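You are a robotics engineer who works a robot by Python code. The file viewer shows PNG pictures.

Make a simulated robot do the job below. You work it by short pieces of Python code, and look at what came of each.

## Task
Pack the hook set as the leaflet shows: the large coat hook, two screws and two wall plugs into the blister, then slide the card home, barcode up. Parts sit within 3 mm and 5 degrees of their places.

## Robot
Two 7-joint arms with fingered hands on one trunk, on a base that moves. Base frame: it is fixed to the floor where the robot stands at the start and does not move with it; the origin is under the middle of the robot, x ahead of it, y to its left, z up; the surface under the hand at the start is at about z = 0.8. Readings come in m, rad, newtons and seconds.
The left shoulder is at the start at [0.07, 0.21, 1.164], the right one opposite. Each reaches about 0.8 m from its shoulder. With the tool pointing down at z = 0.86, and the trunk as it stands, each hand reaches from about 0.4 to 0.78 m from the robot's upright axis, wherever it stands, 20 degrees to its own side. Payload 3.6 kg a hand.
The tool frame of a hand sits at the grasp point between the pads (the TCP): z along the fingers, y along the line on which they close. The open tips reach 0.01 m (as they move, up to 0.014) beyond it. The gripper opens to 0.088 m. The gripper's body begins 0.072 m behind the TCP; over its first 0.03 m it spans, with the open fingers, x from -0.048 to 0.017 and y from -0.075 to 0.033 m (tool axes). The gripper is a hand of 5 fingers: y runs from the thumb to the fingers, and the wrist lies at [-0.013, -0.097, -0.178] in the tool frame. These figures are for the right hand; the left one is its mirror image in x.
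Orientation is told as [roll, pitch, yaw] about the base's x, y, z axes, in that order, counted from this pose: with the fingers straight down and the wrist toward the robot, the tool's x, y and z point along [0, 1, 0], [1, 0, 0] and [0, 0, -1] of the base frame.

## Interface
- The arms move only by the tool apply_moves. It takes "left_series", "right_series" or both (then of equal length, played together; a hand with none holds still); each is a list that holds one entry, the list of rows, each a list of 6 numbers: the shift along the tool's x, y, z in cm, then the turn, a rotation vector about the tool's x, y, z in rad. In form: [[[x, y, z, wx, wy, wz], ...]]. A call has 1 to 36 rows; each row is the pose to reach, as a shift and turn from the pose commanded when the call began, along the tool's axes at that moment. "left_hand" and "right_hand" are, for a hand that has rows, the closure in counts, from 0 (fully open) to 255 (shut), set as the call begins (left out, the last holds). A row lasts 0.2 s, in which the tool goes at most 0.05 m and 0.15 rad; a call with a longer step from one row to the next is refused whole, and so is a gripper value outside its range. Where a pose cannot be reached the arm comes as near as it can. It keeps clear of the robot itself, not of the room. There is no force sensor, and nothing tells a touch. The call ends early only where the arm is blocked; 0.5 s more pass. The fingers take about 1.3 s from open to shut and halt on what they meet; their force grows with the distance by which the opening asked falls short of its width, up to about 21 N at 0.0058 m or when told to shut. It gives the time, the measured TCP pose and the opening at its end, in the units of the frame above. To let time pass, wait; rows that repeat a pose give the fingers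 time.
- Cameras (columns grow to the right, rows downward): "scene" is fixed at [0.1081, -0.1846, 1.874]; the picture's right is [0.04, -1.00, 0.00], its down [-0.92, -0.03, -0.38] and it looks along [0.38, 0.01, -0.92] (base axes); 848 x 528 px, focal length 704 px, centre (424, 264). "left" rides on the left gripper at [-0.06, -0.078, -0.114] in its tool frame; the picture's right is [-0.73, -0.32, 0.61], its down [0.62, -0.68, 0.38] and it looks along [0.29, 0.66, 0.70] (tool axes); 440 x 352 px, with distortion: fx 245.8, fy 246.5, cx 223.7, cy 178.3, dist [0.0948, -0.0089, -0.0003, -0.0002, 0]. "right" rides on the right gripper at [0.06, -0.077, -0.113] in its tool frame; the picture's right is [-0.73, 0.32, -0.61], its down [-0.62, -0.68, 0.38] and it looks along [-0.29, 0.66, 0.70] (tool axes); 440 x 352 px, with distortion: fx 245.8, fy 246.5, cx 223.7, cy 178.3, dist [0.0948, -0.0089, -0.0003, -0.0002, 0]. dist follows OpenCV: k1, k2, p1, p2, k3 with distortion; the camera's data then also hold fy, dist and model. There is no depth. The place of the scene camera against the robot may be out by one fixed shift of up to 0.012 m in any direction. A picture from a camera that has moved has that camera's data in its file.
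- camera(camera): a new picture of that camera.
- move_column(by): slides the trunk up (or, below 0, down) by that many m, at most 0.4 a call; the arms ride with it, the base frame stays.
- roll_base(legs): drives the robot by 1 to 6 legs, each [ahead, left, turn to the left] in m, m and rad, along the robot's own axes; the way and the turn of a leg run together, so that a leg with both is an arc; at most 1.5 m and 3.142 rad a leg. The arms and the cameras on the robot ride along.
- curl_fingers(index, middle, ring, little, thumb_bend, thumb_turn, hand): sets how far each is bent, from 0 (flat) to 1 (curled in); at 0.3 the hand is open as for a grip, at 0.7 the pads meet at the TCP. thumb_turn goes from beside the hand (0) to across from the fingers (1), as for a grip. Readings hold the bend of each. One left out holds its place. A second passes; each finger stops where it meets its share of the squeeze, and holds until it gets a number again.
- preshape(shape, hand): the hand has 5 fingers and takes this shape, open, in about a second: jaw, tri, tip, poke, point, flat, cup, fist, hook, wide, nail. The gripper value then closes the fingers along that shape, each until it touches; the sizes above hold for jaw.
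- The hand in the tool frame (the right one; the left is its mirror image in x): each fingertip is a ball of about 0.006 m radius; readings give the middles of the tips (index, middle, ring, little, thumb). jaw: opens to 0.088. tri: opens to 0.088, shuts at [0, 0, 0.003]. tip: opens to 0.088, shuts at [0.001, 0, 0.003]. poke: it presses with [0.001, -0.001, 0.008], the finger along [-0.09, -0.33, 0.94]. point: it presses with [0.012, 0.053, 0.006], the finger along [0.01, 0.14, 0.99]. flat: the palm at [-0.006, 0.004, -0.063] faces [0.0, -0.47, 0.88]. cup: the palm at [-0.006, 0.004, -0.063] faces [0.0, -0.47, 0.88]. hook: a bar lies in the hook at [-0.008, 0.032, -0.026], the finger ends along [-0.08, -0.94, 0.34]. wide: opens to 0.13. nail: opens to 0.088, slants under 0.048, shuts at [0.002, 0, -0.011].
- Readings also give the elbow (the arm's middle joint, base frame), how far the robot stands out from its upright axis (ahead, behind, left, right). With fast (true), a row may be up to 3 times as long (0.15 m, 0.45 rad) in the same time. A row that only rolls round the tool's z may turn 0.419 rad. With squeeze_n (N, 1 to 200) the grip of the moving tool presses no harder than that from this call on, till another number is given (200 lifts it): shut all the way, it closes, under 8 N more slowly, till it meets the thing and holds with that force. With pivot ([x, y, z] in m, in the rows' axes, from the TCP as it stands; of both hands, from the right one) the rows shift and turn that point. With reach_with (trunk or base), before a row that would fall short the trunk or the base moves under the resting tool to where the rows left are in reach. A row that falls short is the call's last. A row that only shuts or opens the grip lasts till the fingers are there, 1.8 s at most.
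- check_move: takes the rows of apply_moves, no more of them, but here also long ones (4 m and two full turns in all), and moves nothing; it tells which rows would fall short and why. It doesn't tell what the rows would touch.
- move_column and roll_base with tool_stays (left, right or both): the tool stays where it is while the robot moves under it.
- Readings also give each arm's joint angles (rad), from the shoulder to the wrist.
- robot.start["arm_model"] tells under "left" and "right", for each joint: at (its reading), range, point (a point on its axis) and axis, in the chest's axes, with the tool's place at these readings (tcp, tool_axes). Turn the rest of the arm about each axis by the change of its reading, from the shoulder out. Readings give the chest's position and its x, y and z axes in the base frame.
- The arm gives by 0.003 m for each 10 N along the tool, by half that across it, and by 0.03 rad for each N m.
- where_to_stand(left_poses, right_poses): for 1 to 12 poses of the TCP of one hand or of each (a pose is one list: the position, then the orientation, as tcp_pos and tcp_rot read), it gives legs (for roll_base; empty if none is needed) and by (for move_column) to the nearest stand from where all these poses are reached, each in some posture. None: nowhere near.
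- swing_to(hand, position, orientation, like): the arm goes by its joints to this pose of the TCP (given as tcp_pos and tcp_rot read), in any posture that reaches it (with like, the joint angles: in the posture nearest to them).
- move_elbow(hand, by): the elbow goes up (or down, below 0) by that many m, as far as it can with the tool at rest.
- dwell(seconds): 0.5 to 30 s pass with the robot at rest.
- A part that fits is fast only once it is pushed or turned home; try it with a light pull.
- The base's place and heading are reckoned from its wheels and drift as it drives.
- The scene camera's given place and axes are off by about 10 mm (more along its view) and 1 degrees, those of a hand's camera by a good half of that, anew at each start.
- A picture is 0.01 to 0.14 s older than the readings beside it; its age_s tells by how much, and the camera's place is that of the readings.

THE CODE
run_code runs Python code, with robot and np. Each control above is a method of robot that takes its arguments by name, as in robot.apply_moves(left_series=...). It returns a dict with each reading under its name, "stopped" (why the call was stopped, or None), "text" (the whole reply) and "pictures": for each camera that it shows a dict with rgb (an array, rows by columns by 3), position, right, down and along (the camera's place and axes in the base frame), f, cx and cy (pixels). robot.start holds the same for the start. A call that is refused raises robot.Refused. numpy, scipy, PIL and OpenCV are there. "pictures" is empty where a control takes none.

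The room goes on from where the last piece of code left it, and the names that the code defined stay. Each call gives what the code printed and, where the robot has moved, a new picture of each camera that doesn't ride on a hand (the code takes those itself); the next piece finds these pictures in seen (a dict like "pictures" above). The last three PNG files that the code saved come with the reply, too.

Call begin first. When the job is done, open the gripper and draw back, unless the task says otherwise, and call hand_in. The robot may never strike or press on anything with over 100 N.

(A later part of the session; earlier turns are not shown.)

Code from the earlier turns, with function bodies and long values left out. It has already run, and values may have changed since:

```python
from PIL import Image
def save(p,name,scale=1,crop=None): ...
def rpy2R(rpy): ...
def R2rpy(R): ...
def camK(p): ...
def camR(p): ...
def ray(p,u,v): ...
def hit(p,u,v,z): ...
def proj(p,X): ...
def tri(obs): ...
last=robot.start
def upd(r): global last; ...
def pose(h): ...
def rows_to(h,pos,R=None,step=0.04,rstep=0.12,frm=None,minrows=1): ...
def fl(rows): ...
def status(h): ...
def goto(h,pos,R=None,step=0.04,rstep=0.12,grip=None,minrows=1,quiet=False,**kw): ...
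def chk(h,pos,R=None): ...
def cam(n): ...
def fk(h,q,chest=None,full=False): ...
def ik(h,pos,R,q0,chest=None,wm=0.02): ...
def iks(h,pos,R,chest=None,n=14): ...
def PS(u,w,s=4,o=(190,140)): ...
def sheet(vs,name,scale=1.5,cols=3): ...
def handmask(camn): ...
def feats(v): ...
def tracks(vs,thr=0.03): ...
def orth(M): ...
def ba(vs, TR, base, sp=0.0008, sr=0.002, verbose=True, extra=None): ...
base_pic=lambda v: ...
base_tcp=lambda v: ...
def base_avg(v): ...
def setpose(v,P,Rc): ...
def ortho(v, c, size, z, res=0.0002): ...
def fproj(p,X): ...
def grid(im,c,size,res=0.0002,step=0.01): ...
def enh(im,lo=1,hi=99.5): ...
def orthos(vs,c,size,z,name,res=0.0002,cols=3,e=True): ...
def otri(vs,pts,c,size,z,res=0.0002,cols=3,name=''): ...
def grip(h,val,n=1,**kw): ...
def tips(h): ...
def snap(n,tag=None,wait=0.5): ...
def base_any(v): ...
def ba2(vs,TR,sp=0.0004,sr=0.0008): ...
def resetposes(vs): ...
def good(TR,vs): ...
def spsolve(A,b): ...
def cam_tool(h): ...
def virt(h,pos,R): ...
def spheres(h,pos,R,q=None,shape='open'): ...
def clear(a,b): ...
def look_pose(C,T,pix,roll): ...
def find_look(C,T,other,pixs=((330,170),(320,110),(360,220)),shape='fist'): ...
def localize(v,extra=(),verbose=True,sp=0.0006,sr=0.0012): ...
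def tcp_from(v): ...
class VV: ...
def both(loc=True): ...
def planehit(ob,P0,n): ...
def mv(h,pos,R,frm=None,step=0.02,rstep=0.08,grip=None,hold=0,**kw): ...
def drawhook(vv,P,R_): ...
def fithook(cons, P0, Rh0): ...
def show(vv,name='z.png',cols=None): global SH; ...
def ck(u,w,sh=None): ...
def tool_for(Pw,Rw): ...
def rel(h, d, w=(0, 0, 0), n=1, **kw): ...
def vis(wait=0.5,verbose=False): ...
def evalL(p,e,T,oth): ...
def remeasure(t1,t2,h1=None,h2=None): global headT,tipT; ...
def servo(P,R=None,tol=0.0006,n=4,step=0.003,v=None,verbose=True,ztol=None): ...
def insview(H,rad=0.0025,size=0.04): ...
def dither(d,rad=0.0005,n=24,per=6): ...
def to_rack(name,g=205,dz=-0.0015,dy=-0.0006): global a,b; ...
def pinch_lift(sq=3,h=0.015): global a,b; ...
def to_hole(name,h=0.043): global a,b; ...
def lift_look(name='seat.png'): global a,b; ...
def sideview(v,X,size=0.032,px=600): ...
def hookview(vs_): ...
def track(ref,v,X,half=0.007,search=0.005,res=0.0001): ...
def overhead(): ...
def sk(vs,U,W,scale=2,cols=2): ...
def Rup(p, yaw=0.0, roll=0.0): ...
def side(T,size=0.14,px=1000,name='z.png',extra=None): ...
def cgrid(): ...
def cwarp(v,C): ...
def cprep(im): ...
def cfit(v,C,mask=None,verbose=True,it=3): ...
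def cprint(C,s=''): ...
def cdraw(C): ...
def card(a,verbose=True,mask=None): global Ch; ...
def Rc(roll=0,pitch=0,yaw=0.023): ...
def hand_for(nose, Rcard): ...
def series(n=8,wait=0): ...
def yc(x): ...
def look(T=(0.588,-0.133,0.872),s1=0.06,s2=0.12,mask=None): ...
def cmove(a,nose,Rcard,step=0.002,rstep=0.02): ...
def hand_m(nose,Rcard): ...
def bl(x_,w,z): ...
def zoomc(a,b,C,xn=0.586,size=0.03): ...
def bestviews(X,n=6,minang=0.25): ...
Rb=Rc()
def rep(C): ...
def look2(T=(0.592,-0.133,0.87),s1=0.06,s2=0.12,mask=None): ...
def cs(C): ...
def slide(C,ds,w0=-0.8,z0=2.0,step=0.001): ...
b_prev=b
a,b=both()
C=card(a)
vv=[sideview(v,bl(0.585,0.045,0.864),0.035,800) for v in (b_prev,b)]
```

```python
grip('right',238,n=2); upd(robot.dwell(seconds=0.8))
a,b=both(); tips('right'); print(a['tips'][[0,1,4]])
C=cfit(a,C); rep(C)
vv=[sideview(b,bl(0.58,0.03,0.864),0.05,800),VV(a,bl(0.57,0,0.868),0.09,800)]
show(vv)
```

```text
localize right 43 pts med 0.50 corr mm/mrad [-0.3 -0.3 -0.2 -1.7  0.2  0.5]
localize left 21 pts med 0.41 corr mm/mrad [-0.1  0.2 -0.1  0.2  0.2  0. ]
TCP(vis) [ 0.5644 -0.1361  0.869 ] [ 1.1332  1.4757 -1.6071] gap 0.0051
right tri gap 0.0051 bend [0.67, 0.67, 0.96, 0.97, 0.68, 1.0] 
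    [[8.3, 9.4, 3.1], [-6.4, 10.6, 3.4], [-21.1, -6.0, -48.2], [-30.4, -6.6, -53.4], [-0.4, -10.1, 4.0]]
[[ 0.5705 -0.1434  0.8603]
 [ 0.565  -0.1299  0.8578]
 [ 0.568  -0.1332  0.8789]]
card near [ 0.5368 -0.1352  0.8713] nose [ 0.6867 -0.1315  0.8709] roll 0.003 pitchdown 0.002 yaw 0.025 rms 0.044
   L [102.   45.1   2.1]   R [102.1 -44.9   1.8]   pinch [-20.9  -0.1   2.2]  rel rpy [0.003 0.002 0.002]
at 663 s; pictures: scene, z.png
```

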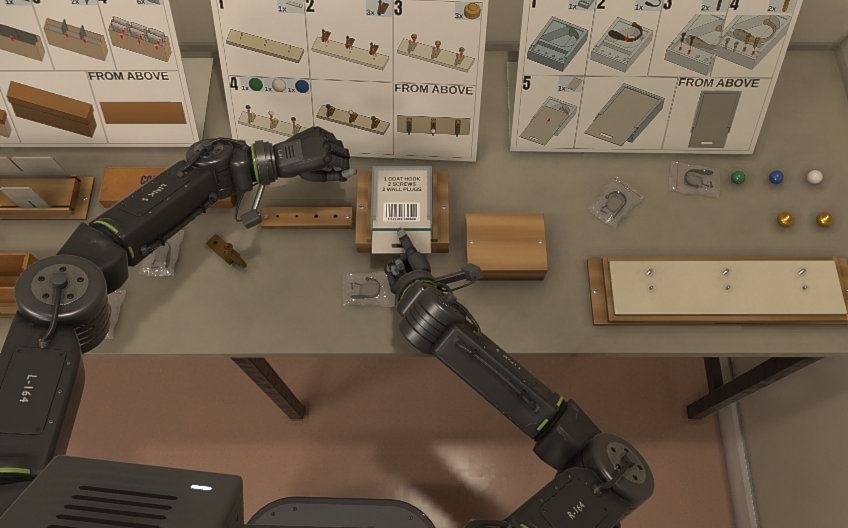

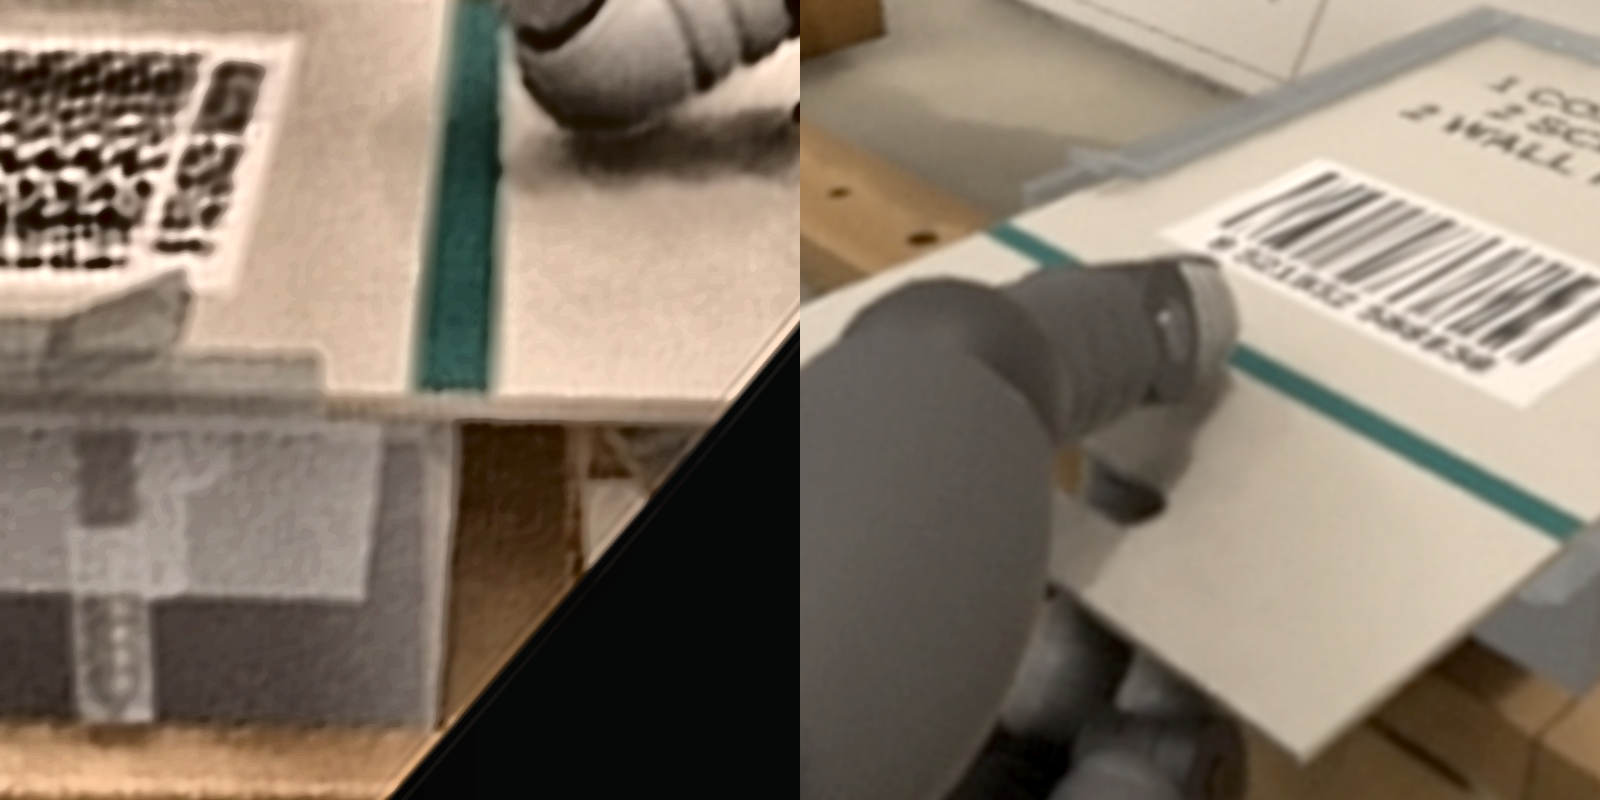

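```python
rel('right',Rb@np.array([-0.010,0,0.0008]),n=8)
a=vis(); print(a['tips'][[0,1,4]]); C=cfit(a,C); rep(C)
grip('right',215,n=2); upd(robot.dwell(seconds=0.5))
rel('right',Rb@np.array([-0.055,0,0.0005]),n=16)
a,b=both(); tips('right'); print(a['tips'][[0,1,4]])
C=cfit(a,C); rep(C)
vv=[sideview(b,bl(0.59,0.03,0.860),0.05,800),VV(a,bl(0.60,0,0.868),0.16,800)]
show(vv)
```

```text
[[ 0.5605 -0.1436  0.8596]
 [ 0.5547 -0.1293  0.8581]
 [ 0.558  -0.1334  0.8782]]
card near [ 0.537  -0.1351  0.8708] nose [ 0.6869 -0.1314  0.8709] roll 0.000 pitchdown -0.001 yaw 0.025 rms 0.035
   L [102.1  45.2   1.9]   R [102.3 -44.8   1.9]   pinch [-20.8  -0.1   1.8]  rel rpy [ 0.    -0.001  0.002]
localize right 42 pts med 0.66 corr mm/mrad [ 0.4  0.3 -0.2 -1.3 -0.1  0.1]
localize left 22 pts med 0.39 corr mm/mrad [-0.1  0.2 -0.2  0.3  0.3 -0.1]
TCP(vis) [ 0.499  -0.1374  0.8714] [ 1.1381  1.475  -1.6017] gap 0.0127
right tri gap 0.0127 bend [0.63, 0.64, 0.95, 0.96, 0.65, 1.0] 
    [[8.2, 12.8, 3.6], [-6.7, 13.3, 2.4], [-20.9, -5.4, -45.9], [-30.6, -6.9, -51.9], [0.3, -14.3, 3.2]]
[[ 0.5055 -0.1447  0.8593]
 [ 0.4986 -0.1316  0.8575]
 [ 0.5021 -0.135   0.8856]]
card near [ 0.5369 -0.1352  0.8707] nose [ 0.6868 -0.1315  0.8709] roll -0.000 pitchdown -0.001 yaw 0.025 rms 0.040
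   L [102.1  45.    1.9]   R [102.2 -45.    1.9]   pinch [-20.8  -0.1   1.7]  rel rpy [-0.    -0.001  0.002]
at 671 s; pictures: scene, z.png
```

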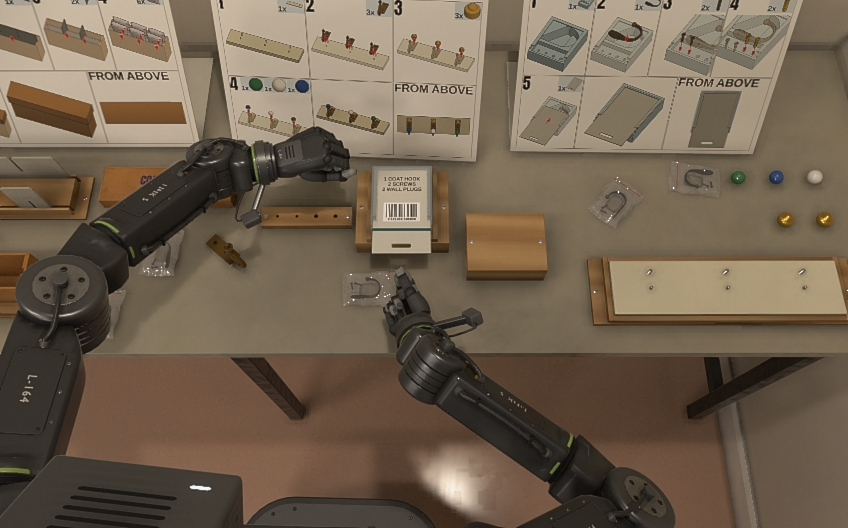

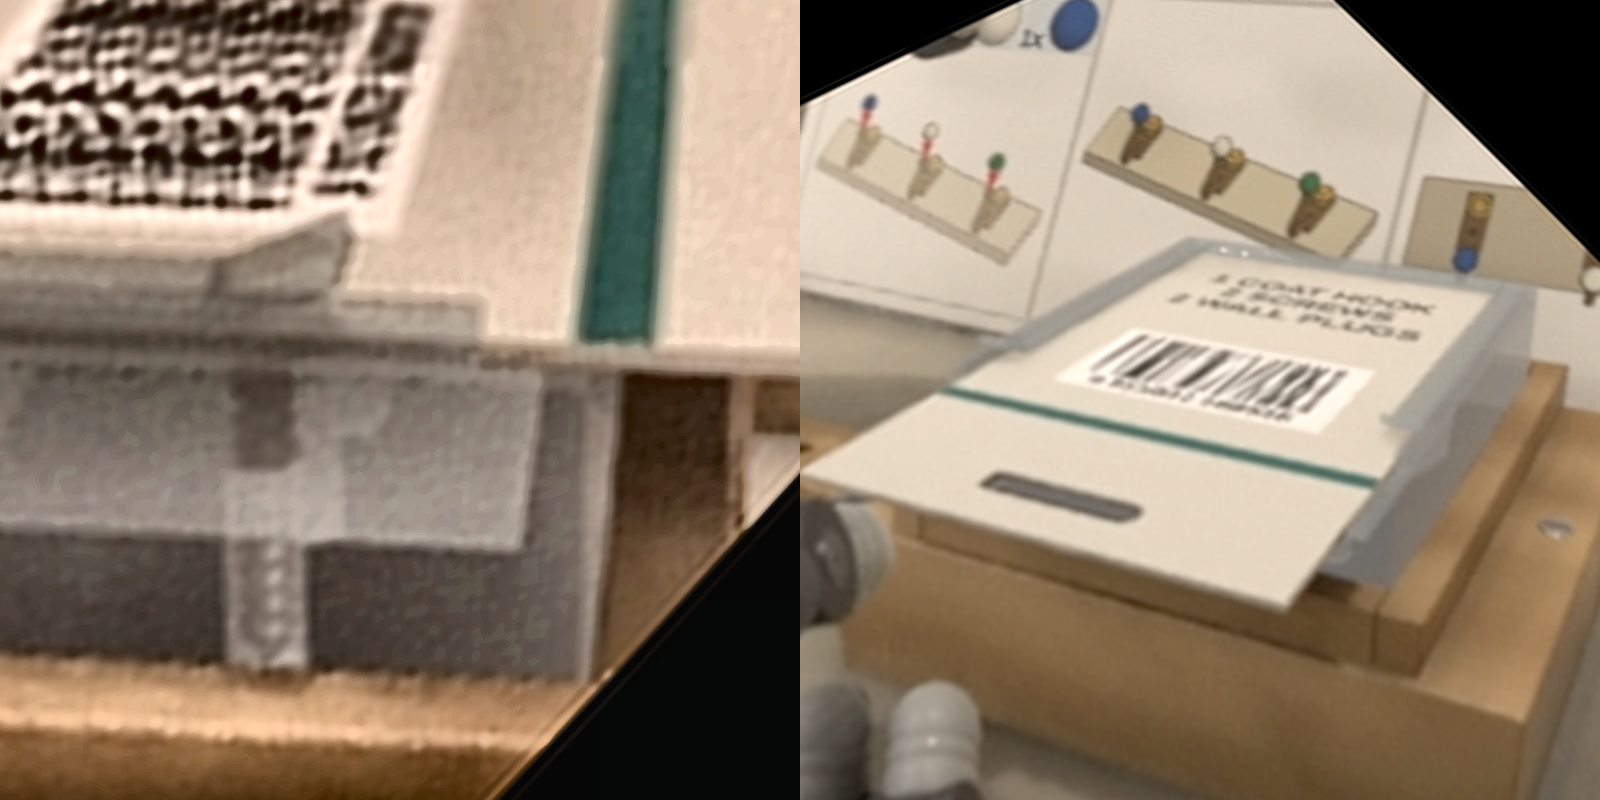

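```python
CF=C
p,R_=pose('right')
mv('right',p+[-0.02,-0.03,0.06],R_,step=0.012)
goto('right',[0.48,-0.36,0.99],Rup(0.25,0.35),step=0.025)
oth=[spheres('right',*pose('right'),np.array(last['right_joint angles']),'pinch')]
T=np.array([0.598,-0.125,0.858])
for p,e in [((0.57,-0.04,0.91),(0.15,-1.2,-0.2)),((0.58,-0.07,0.91),(0.15,-1.2,-0.4)),((0.57,-0.06,0.905),(0.0,-1.2,-0.2)),((0.56,-0.06,0.90),(0.0,-1.15,-0.2)),((0.57,-0.07,0.91),(0.0,-1.25,-0.4))]:
    evalL(p,e,T,oth)
    print('    ',[(c.round(3).tolist(),r) for c,r in spheres('left',np.array(p),rpy2R(e),None,'fist')])
```

```text
right pos [ 0.4816 -0.3603  0.9888] rpy [ 0.007  1.319 -2.783] gap 0.0127 t 675.4 stopped None
(0.57, -0.04, 0.91) (0.15, -1.2, -0.2) C [ 0.429 -0.085  0.871] pix [416. 195.] dist 0.174 az -13 el -4 ik 0.000 m 0.47 zmin 0.828 xmax 0.574 clear 0.233 [ 0.3   0.07 -0.88  1.55  1.57  0.81 -1.52]
     [([0.499, -0.027, 0.933], 0.042), ([0.436, -0.019, 0.909], 0.04), ([0.37, -0.014, 0.884], 0.05), ([0.434, -0.09, 0.875], 0.025), ([0.396, -0.058, 0.878], 0.02), ([0.541, -0.029, 0.959], 0.033), ([0.522, -0.036, 0.896], 0.02), ([0.538, -0.029, 0.923], 0.03)]
(0.58, -0.07, 0.91) (0.15, -1.2, -0.4) C [ 0.433 -0.086  0.871] pix [360. 233.] dist 0.170 az -13 el -4 ik 0.000 m 0.53 zmin 0.834 xmax 0.587 clear 0.232 [ 0.41  0.13 -0.96  1.5   1.61  0.68 -1.38]
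     [([0.513, -0.043, 0.933], 0.042), ([0.453, -0.023, 0.909], 0.04), ([0.39, -0.004, 0.884], 0.05), ([0.436, -0.092, 0.875], 0.025), ([0.406, -0.053, 0.878], 0.02), ([0.554, -0.053, 0.959], 0.033), ([0.534, -0.057, 0.896], 0.02), ([0.551, -0.053, 0.923], 0.03)]
(0.57, -0.06, 0.905) (0.0, -1.2, -0.2) C [ 0.424 -0.087  0.869] pix [366. 222.] dist 0.179 az -12 el -4 ik 0.000 m 0.51 zmin 0.829 xmax 0.577 clear 0.232 [ 0.35  0.11 -0.93  1.53  1.59  0.73 -1.38]
     [([0.502, -0.036, 0.928], 0.042), ([0.441, -0.021, 0.904], 0.04), ([0.376, -0.007, 0.879], 0.05), ([0.428, -0.092, 0.874], 0.025), ([0.395, -0.055, 0.875], 0.02), ([0.544, -0.042, 0.954], 0.033), ([0.523, -0.05, 0.892], 0.02), ([0.54, -0.044, 0.918], 0.03)]
(0.56, -0.06, 0.9) (0.0, -1.15, -0.2) C [ 0.412 -0.087  0.871] pix [354. 213.] dist 0.190 az -12 el -4 ik 0.000 m 0.52 zmin 0.830 xmax 0.569 clear 0.232 [ 0.31  0.12 -0.93  1.58  1.68  0.73 -1.48]
     [([0.493, -0.036, 0.926], 0.042), ([0.431, -0.021, 0.905], 0.04), ([0.365, -0.007, 0.884], 0.05), ([0.416, -0.092, 0.876], 0.025), ([0.384, -0.055, 0.879], 0.02), ([0.536, -0.043, 0.95], 0.033), ([0.512, -0.05, 0.889], 0.02), ([0.531, -0.044, 0.914], 0.03)]
(0.57, -0.07, 0.91) (0.0, -1.25, -0.4) C [ 0.423 -0.068  0.867] pix [348. 248.] dist 0.184 az -18 el -3 ik 0.000 m 0.60 zmin 0.824 xmax 0.579 clear 0.250 [ 0.41  0.2  -0.97  1.52  1.46  0.6  -1.11]
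     [([0.507, -0.032, 0.929], 0.042), ([0.451, -0.006, 0.902], 0.04), ([0.391, 0.02, 0.874], 0.05), ([0.426, -0.074, 0.873], 0.025), ([0.401, -0.031, 0.872], 0.02), ([0.546, -0.047, 0.957], 0.033), ([0.526, -0.052, 0.894], 0.02), ([0.543, -0.048, 0.921], 0.03)]
at 675 s; pictures: scene
```

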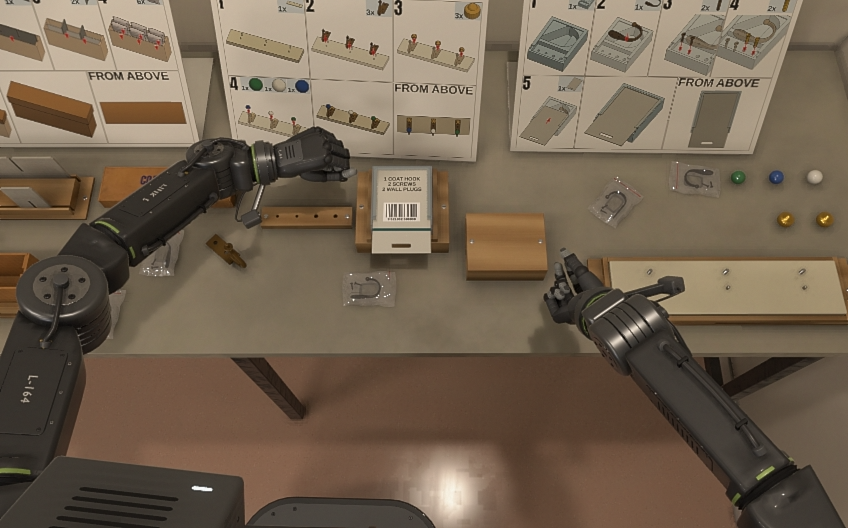

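```python
goto('left',[0.62,-0.03,0.98],rpy2R([0.15,-0.85,-1.35]),step=0.02)
goto('left',[0.565,-0.05,0.98],rpy2R([0.0,-1.2,-0.3]),step=0.02,rstep=0.08)
print(last['left_joint angles'],last['left_elbow'])
goto('left',[0.565,-0.05,0.925],rpy2R([0.0,-1.2,-0.3]),step=0.012)
q=np.array(last['left_joint angles']); sp=spheres('left',*pose('left'),q,'fist'); print(last['left_elbow'],min(c[2]-r for c,r in sp))
goto('left',[0.565,-0.05,0.903],rpy2R([0.0,-1.2,-0.3]),step=0.008)
b=snap('left'); localize(b); print(b['position'])
x=sideview(b,np.array([0.599,-0.133,0.858]),0.10,1500)
for X in [(0.598,-0.1033),(0.5985,-0.1233),(0.599,-0.1433),(0.5995,-0.1633)]:
    for z in (0.8664,0.8567,0.85): x.dot(np.r_[X[0]+0.0004,X[1],z])
show([x]); sheet([b],'s.png',scale=2,cols=1)
```

```text
left pos [ 0.6196 -0.0315  0.9803] rpy [ 0.149 -0.845 -1.345] gap 0.0 t 676.9 stopped None
left pos [ 0.5648 -0.0502  0.9811] rpy [ 0.    -1.204 -0.302] gap 0.0 t 680.9 stopped None
[0.483, 0.272, -1.004, 1.81, -1.15, -0.749, 1.501] [0.2241, 0.2689, 0.905]
left pos [ 0.563  -0.049   0.9253] rpy [ 0.002 -1.205 -0.304] gap 0.0 t 682.4 stopped None
[0.215, 0.2684, 0.8989] 0.8482911871113941
left pos [ 0.5667 -0.0493  0.9037] rpy [-0.006 -1.196 -0.297] gap 0.0 t 683.4 stopped None
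localize left 123 pts med 0.35 corr mm/mrad [-1.5  0.3 -0.3 -0.2  0.1 -1. ]
[ 0.4181 -0.0613  0.8675]
at 684 s; pictures: scene, z.png, s.png
```

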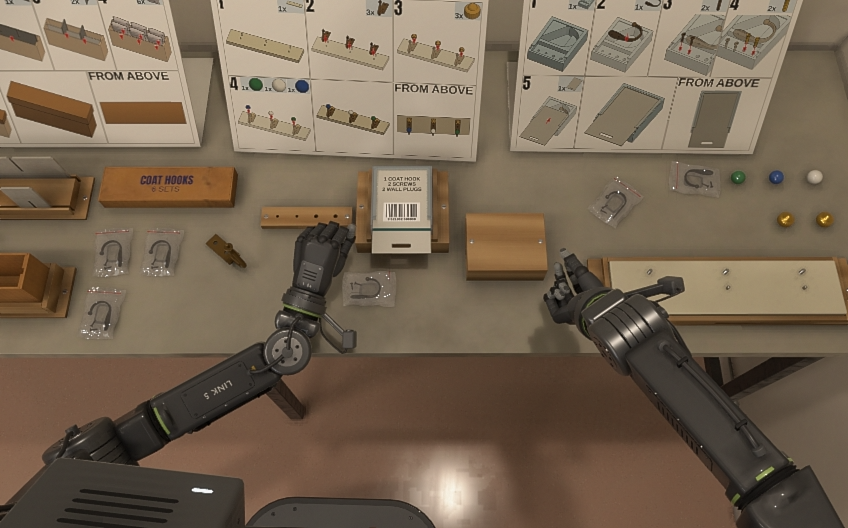

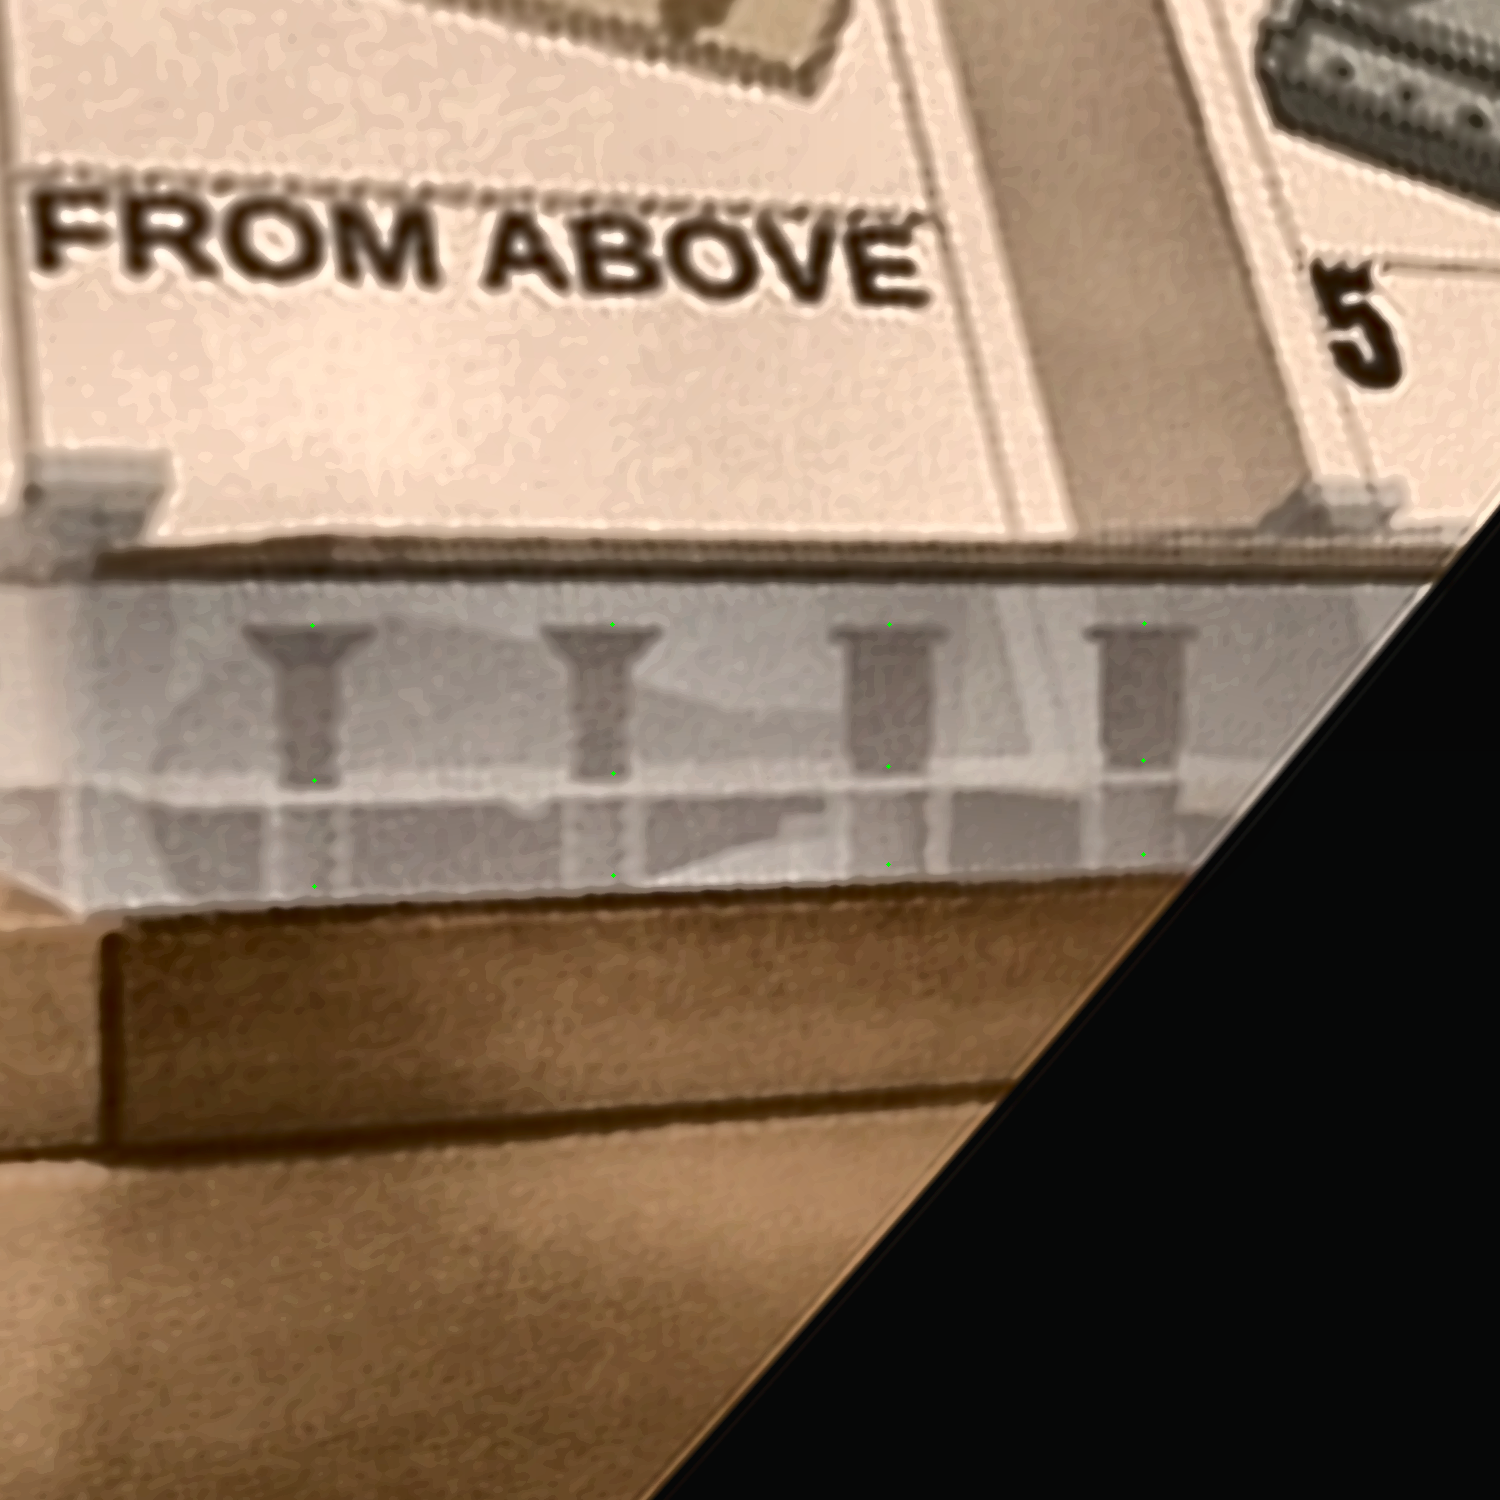

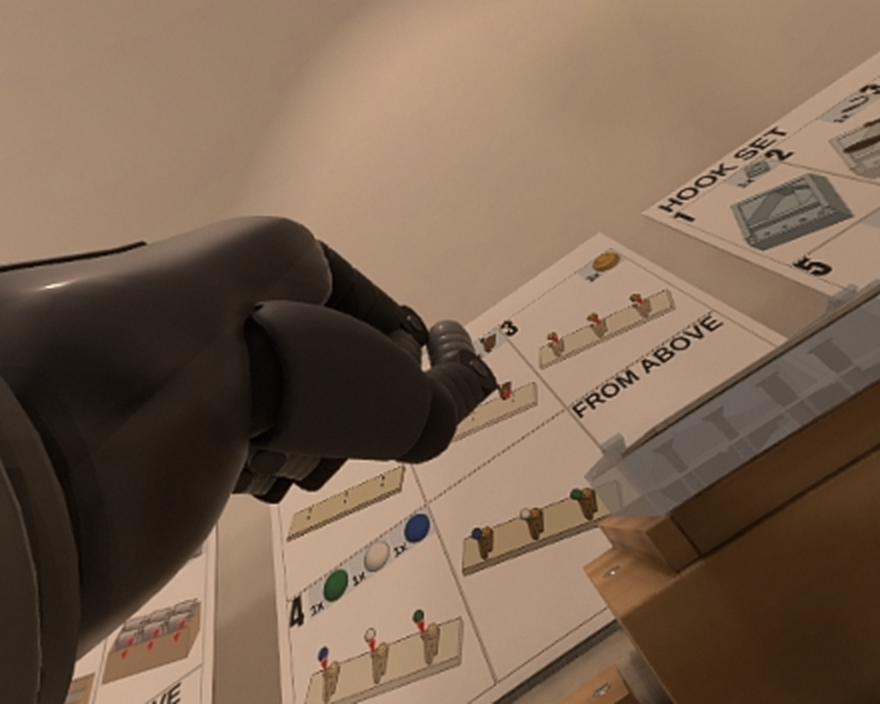

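```python
goto('left',[0.565,-0.04,0.98],rpy2R([0.0,-1.2,-0.3]),step=0.015)
Pq=np.array([0.655,-0.06,0.95]); Rq=rpy2R([0.0,0.0,-0.35])
evalL(Pq,[0,0.0,-0.35],np.array([0.685,-0.131,0.87]),oth); r=chk('left',Pq,Rq)
if 'every row is in reach' in r['text']:
    goto('left',Pq,Rq,step=0.015,rstep=0.07)
    b=snap('left'); localize(b); print(b['position'])
    C=cfit(b,CF); rep(C)
    c=(0.615,-0.133); sz=(0.18,0.13)
    Image.fromarray(grid(enh(ortho(b,c,sz,0.8708,0.00013)),c,sz,0.00013,0.005)).save('o.png')
```

```text
left pos [ 0.5644 -0.0431  0.9792] rpy [ 0.007 -1.199 -0.301] gap 0.0 t 685.6 stopped None
[ 0.655 -0.06   0.95 ] [0, 0.0, -0.35] C [ 0.558 -0.084  1.066] pix [305. 158.] dist 0.238 az -20 el -55 ik 0.000 m 0.45 zmin 0.955 xmax 0.725 clear 0.252 [ 1.54  0.08 -1.66  1.03  1.17 -0.96  0.75]
every row is in reach
left fingertips at the last pose, as now bent (base frame): [[0.649, -0.062, 1.0], [0.652, -0.049, 0.999], [0.654, -0.036, 1.004], [0.658, -0.026, 1.007], [0.663, -0.079, 0.968]]
left pos [ 0.6542 -0.0589  0.9513] rpy [-0.004  0.001 -0.352] gap 0.0 t 689.8 stopped None
localize left 172 pts med 0.33 corr mm/mrad [-0.2  0.3 -0.1 -0.6 -0.1 -1.3]
[ 0.5566 -0.0809  1.0668]
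card near [ 0.5772 -0.1345  0.8035] nose [ 0.7271 -0.13    0.8043] roll -0.006 pitchdown -0.005 yaw 0.030 rms 0.142
   L [142.2  45.6 -65. ]   R [142.8 -44.4 -64.5]   pinch [ 19.5  -0.2 -65.4]  rel rpy [-0.006 -0.005  0.007]
at 690 s; pictures: scene, o.png
```

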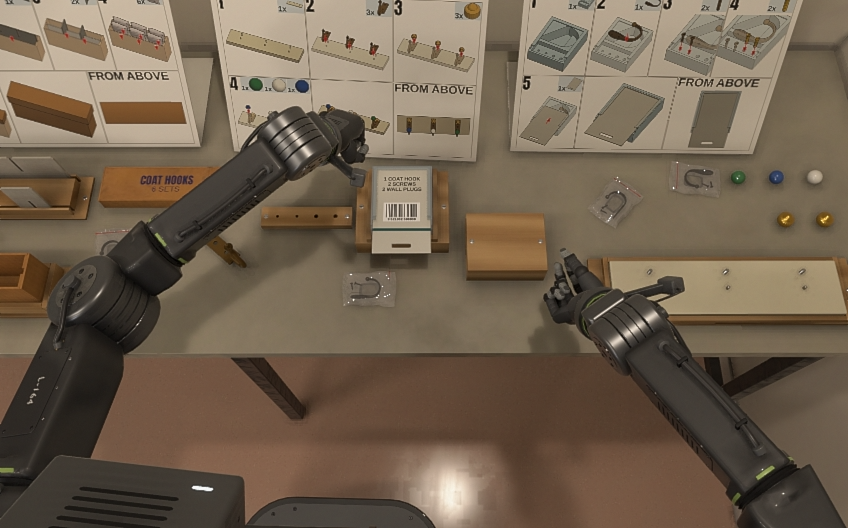

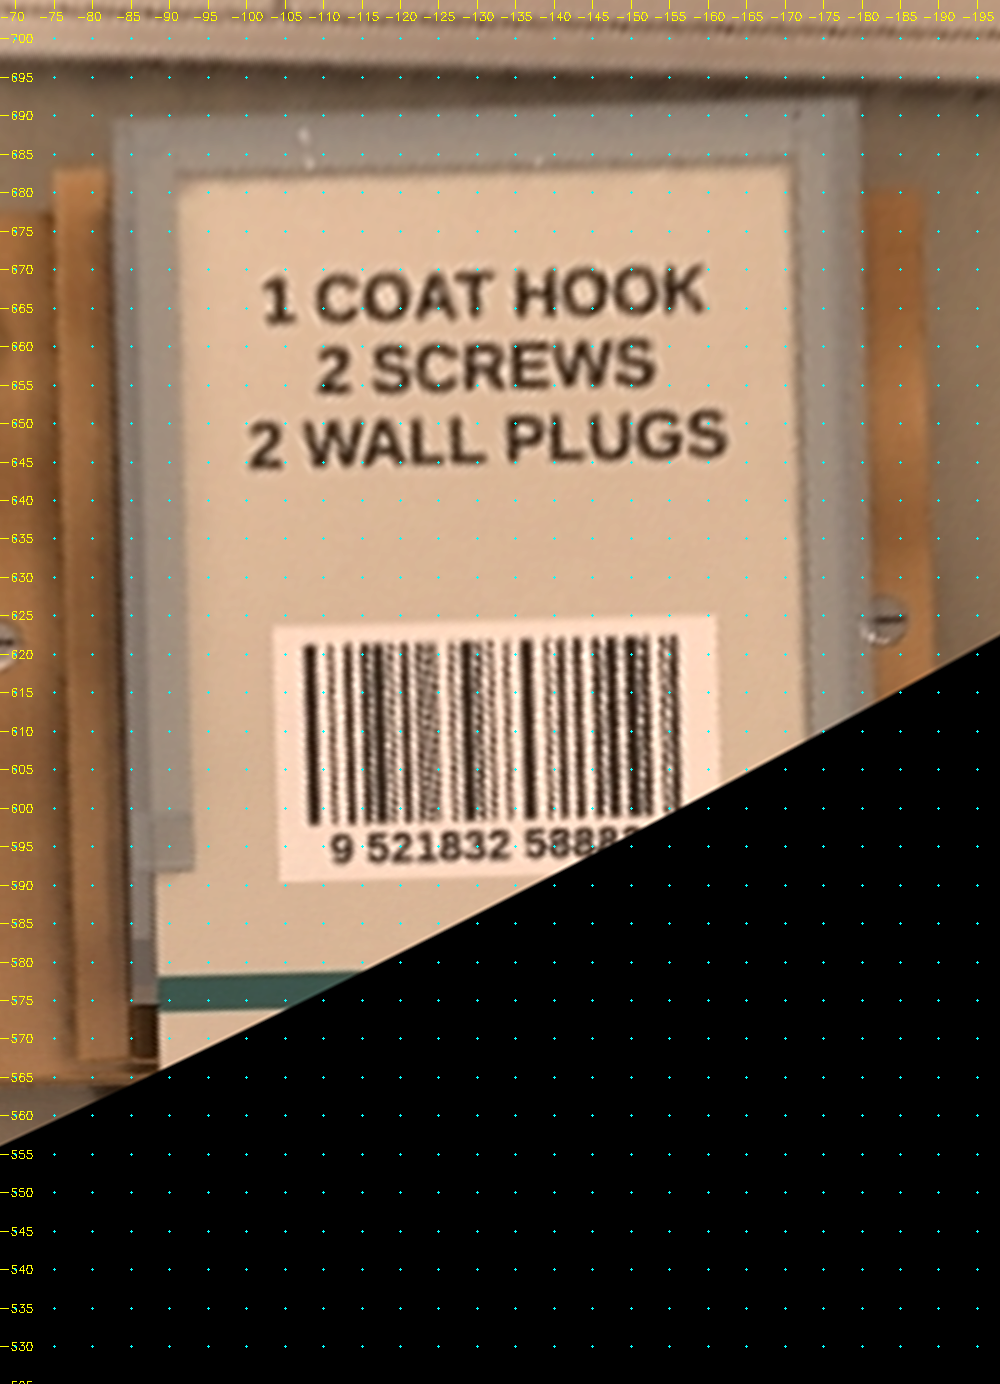

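```python
goto('left',[0.58,0.0,1.02],rpy2R([0,-0.2,-0.3]),step=0.025)
goto('left',[0.47,0.27,1.03],rpy2R([0,-0.4,0.0]),step=0.03)
goto('right',[0.45,-0.42,1.05],Rup(0.35,0.2),step=0.025)
upd(robot.preshape(shape='jaw',hand='left')); upd(robot.preshape(shape='jaw',hand='right'))
grip('left',0); grip('right',0); upd(robot.dwell(seconds=2))
status('left'); status('right')
s=robot.camera(camera='scene')['pictures']['scene']['rgb']; s0=robot.start['pictures']['scene']['rgb']
Image.fromarray(np.vstack([np.asarray(s0)[:380],np.asarray(s)[:380]]).astype(np.uint8)).resize((1696,1520),Image.LANCZOS).save('s.png')
```

```text
left pos [ 0.5794 -0.0015  1.0182] rpy [ 0.006 -0.199 -0.298] gap 0.0 t 692.1 stopped None
left pos [0.4702 0.2738 1.034 ] rpy [-0.002 -0.397 -0.007] gap 0.0 t 694.6 stopped None
right pos [ 0.4524 -0.4202  1.0511] rpy [ 0.007  1.221 -2.938] gap 0.0127 t 696.8 stopped None
left pos [0.4706 0.2737 1.0354] rpy [ 0.    -0.397 -0.007] gap 0.0868 t 702.3 stopped None
right pos [ 0.4523 -0.4203  1.0511] rpy [ 0.007  1.221 -2.938] gap 0.0813 t 702.3 stopped None
at 703 s; pictures: scene, s.png
```

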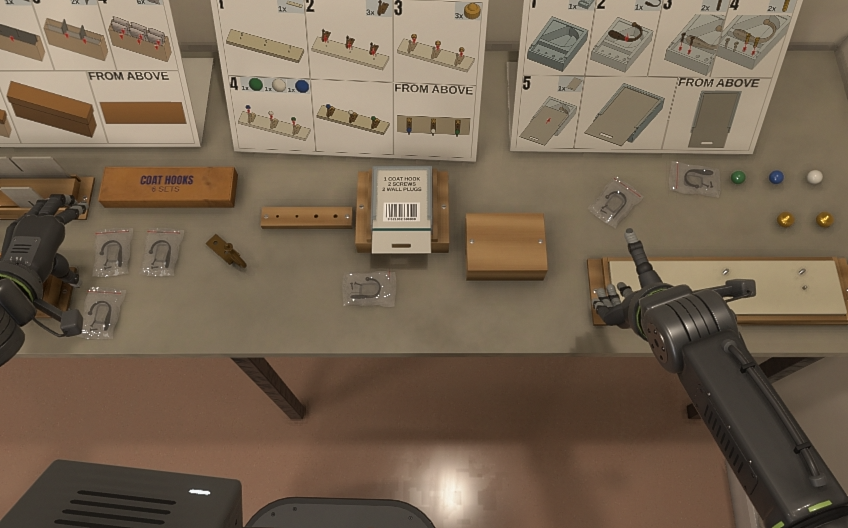

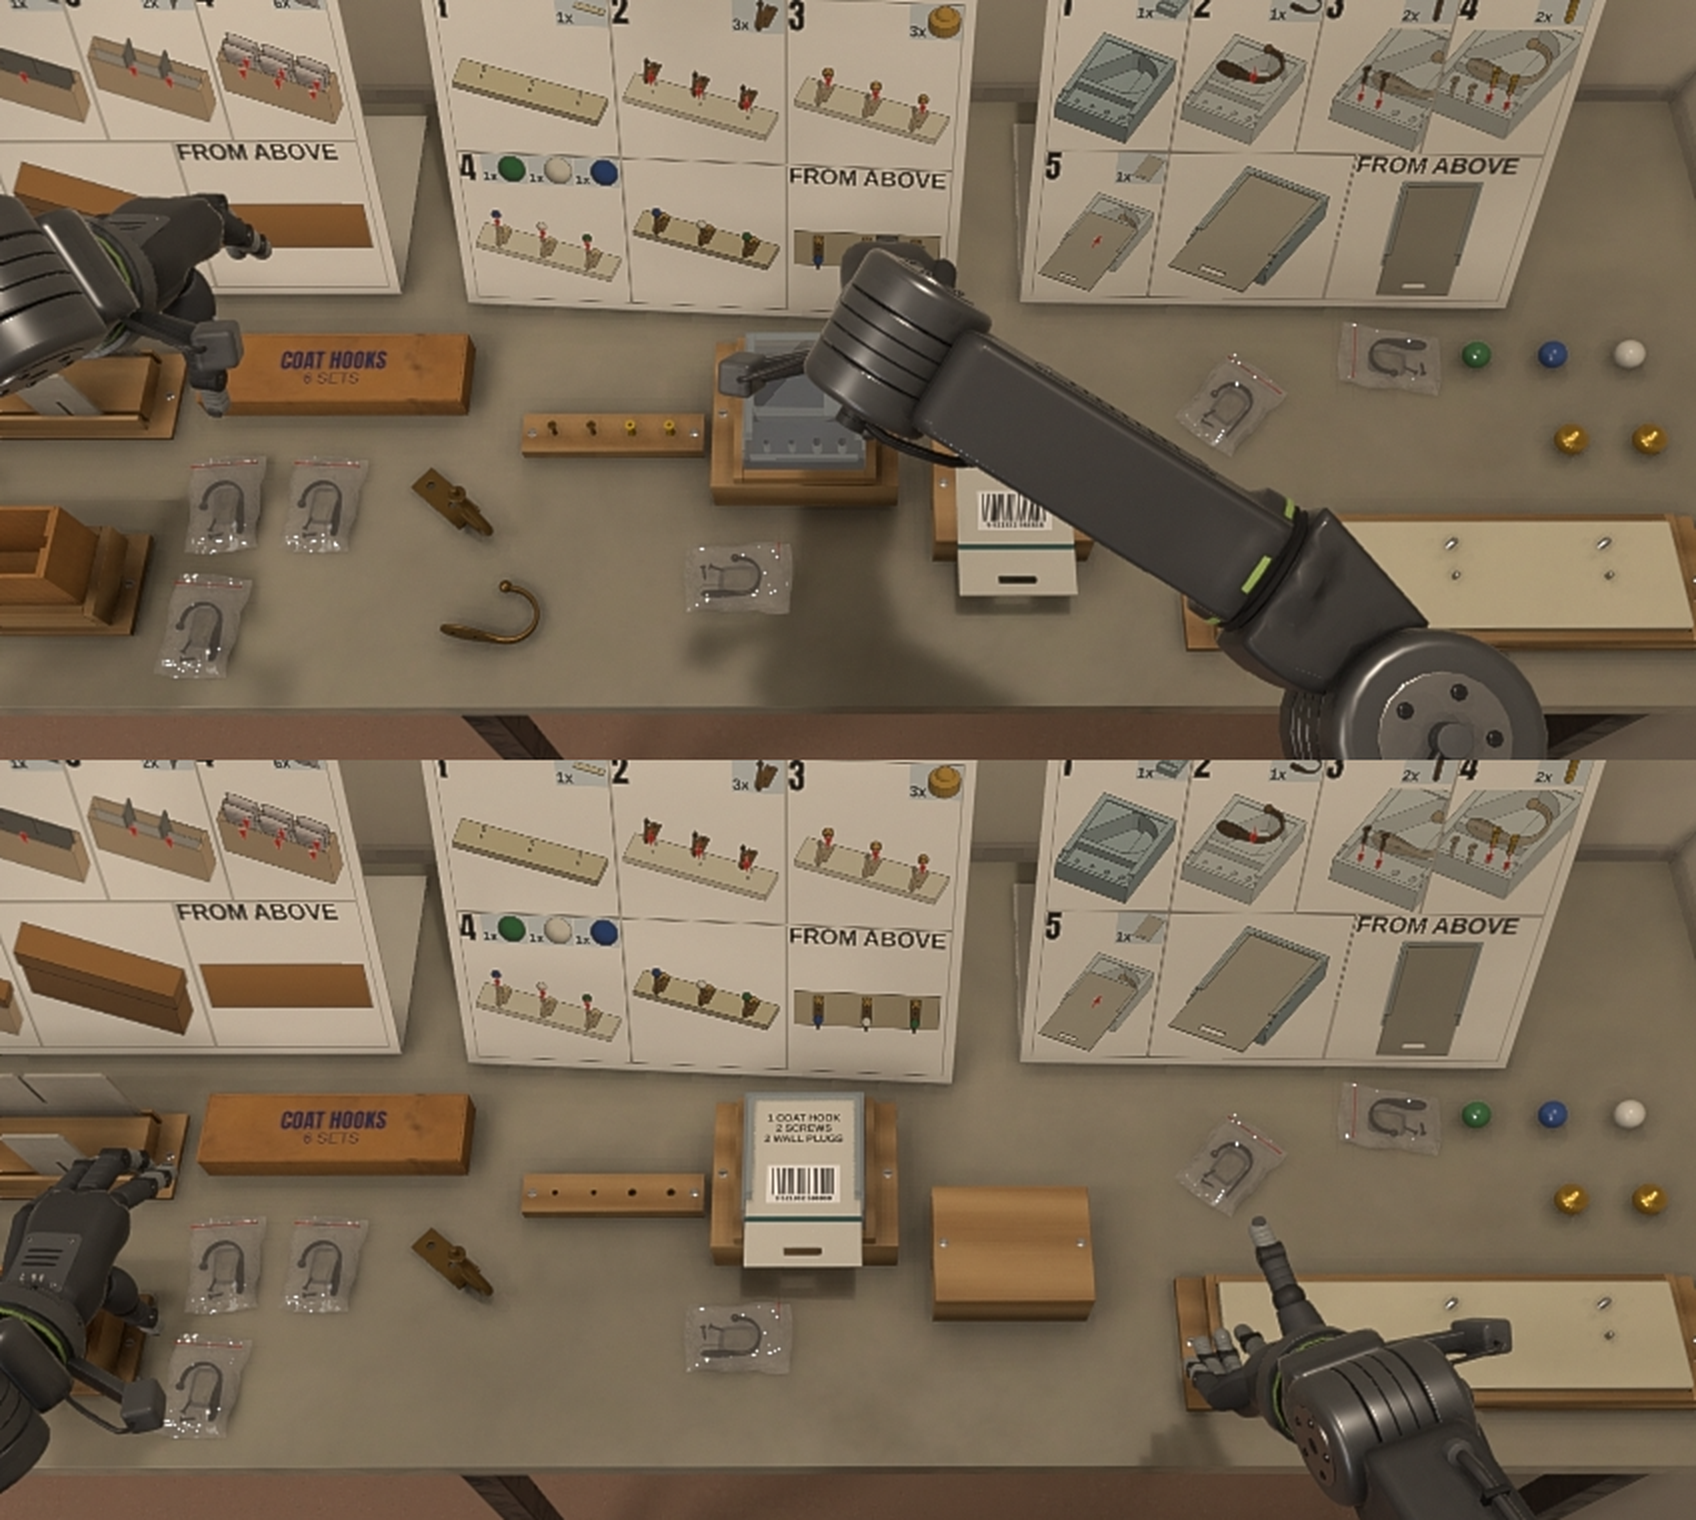

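Request:
hand_in()

```text
Handed in.
```

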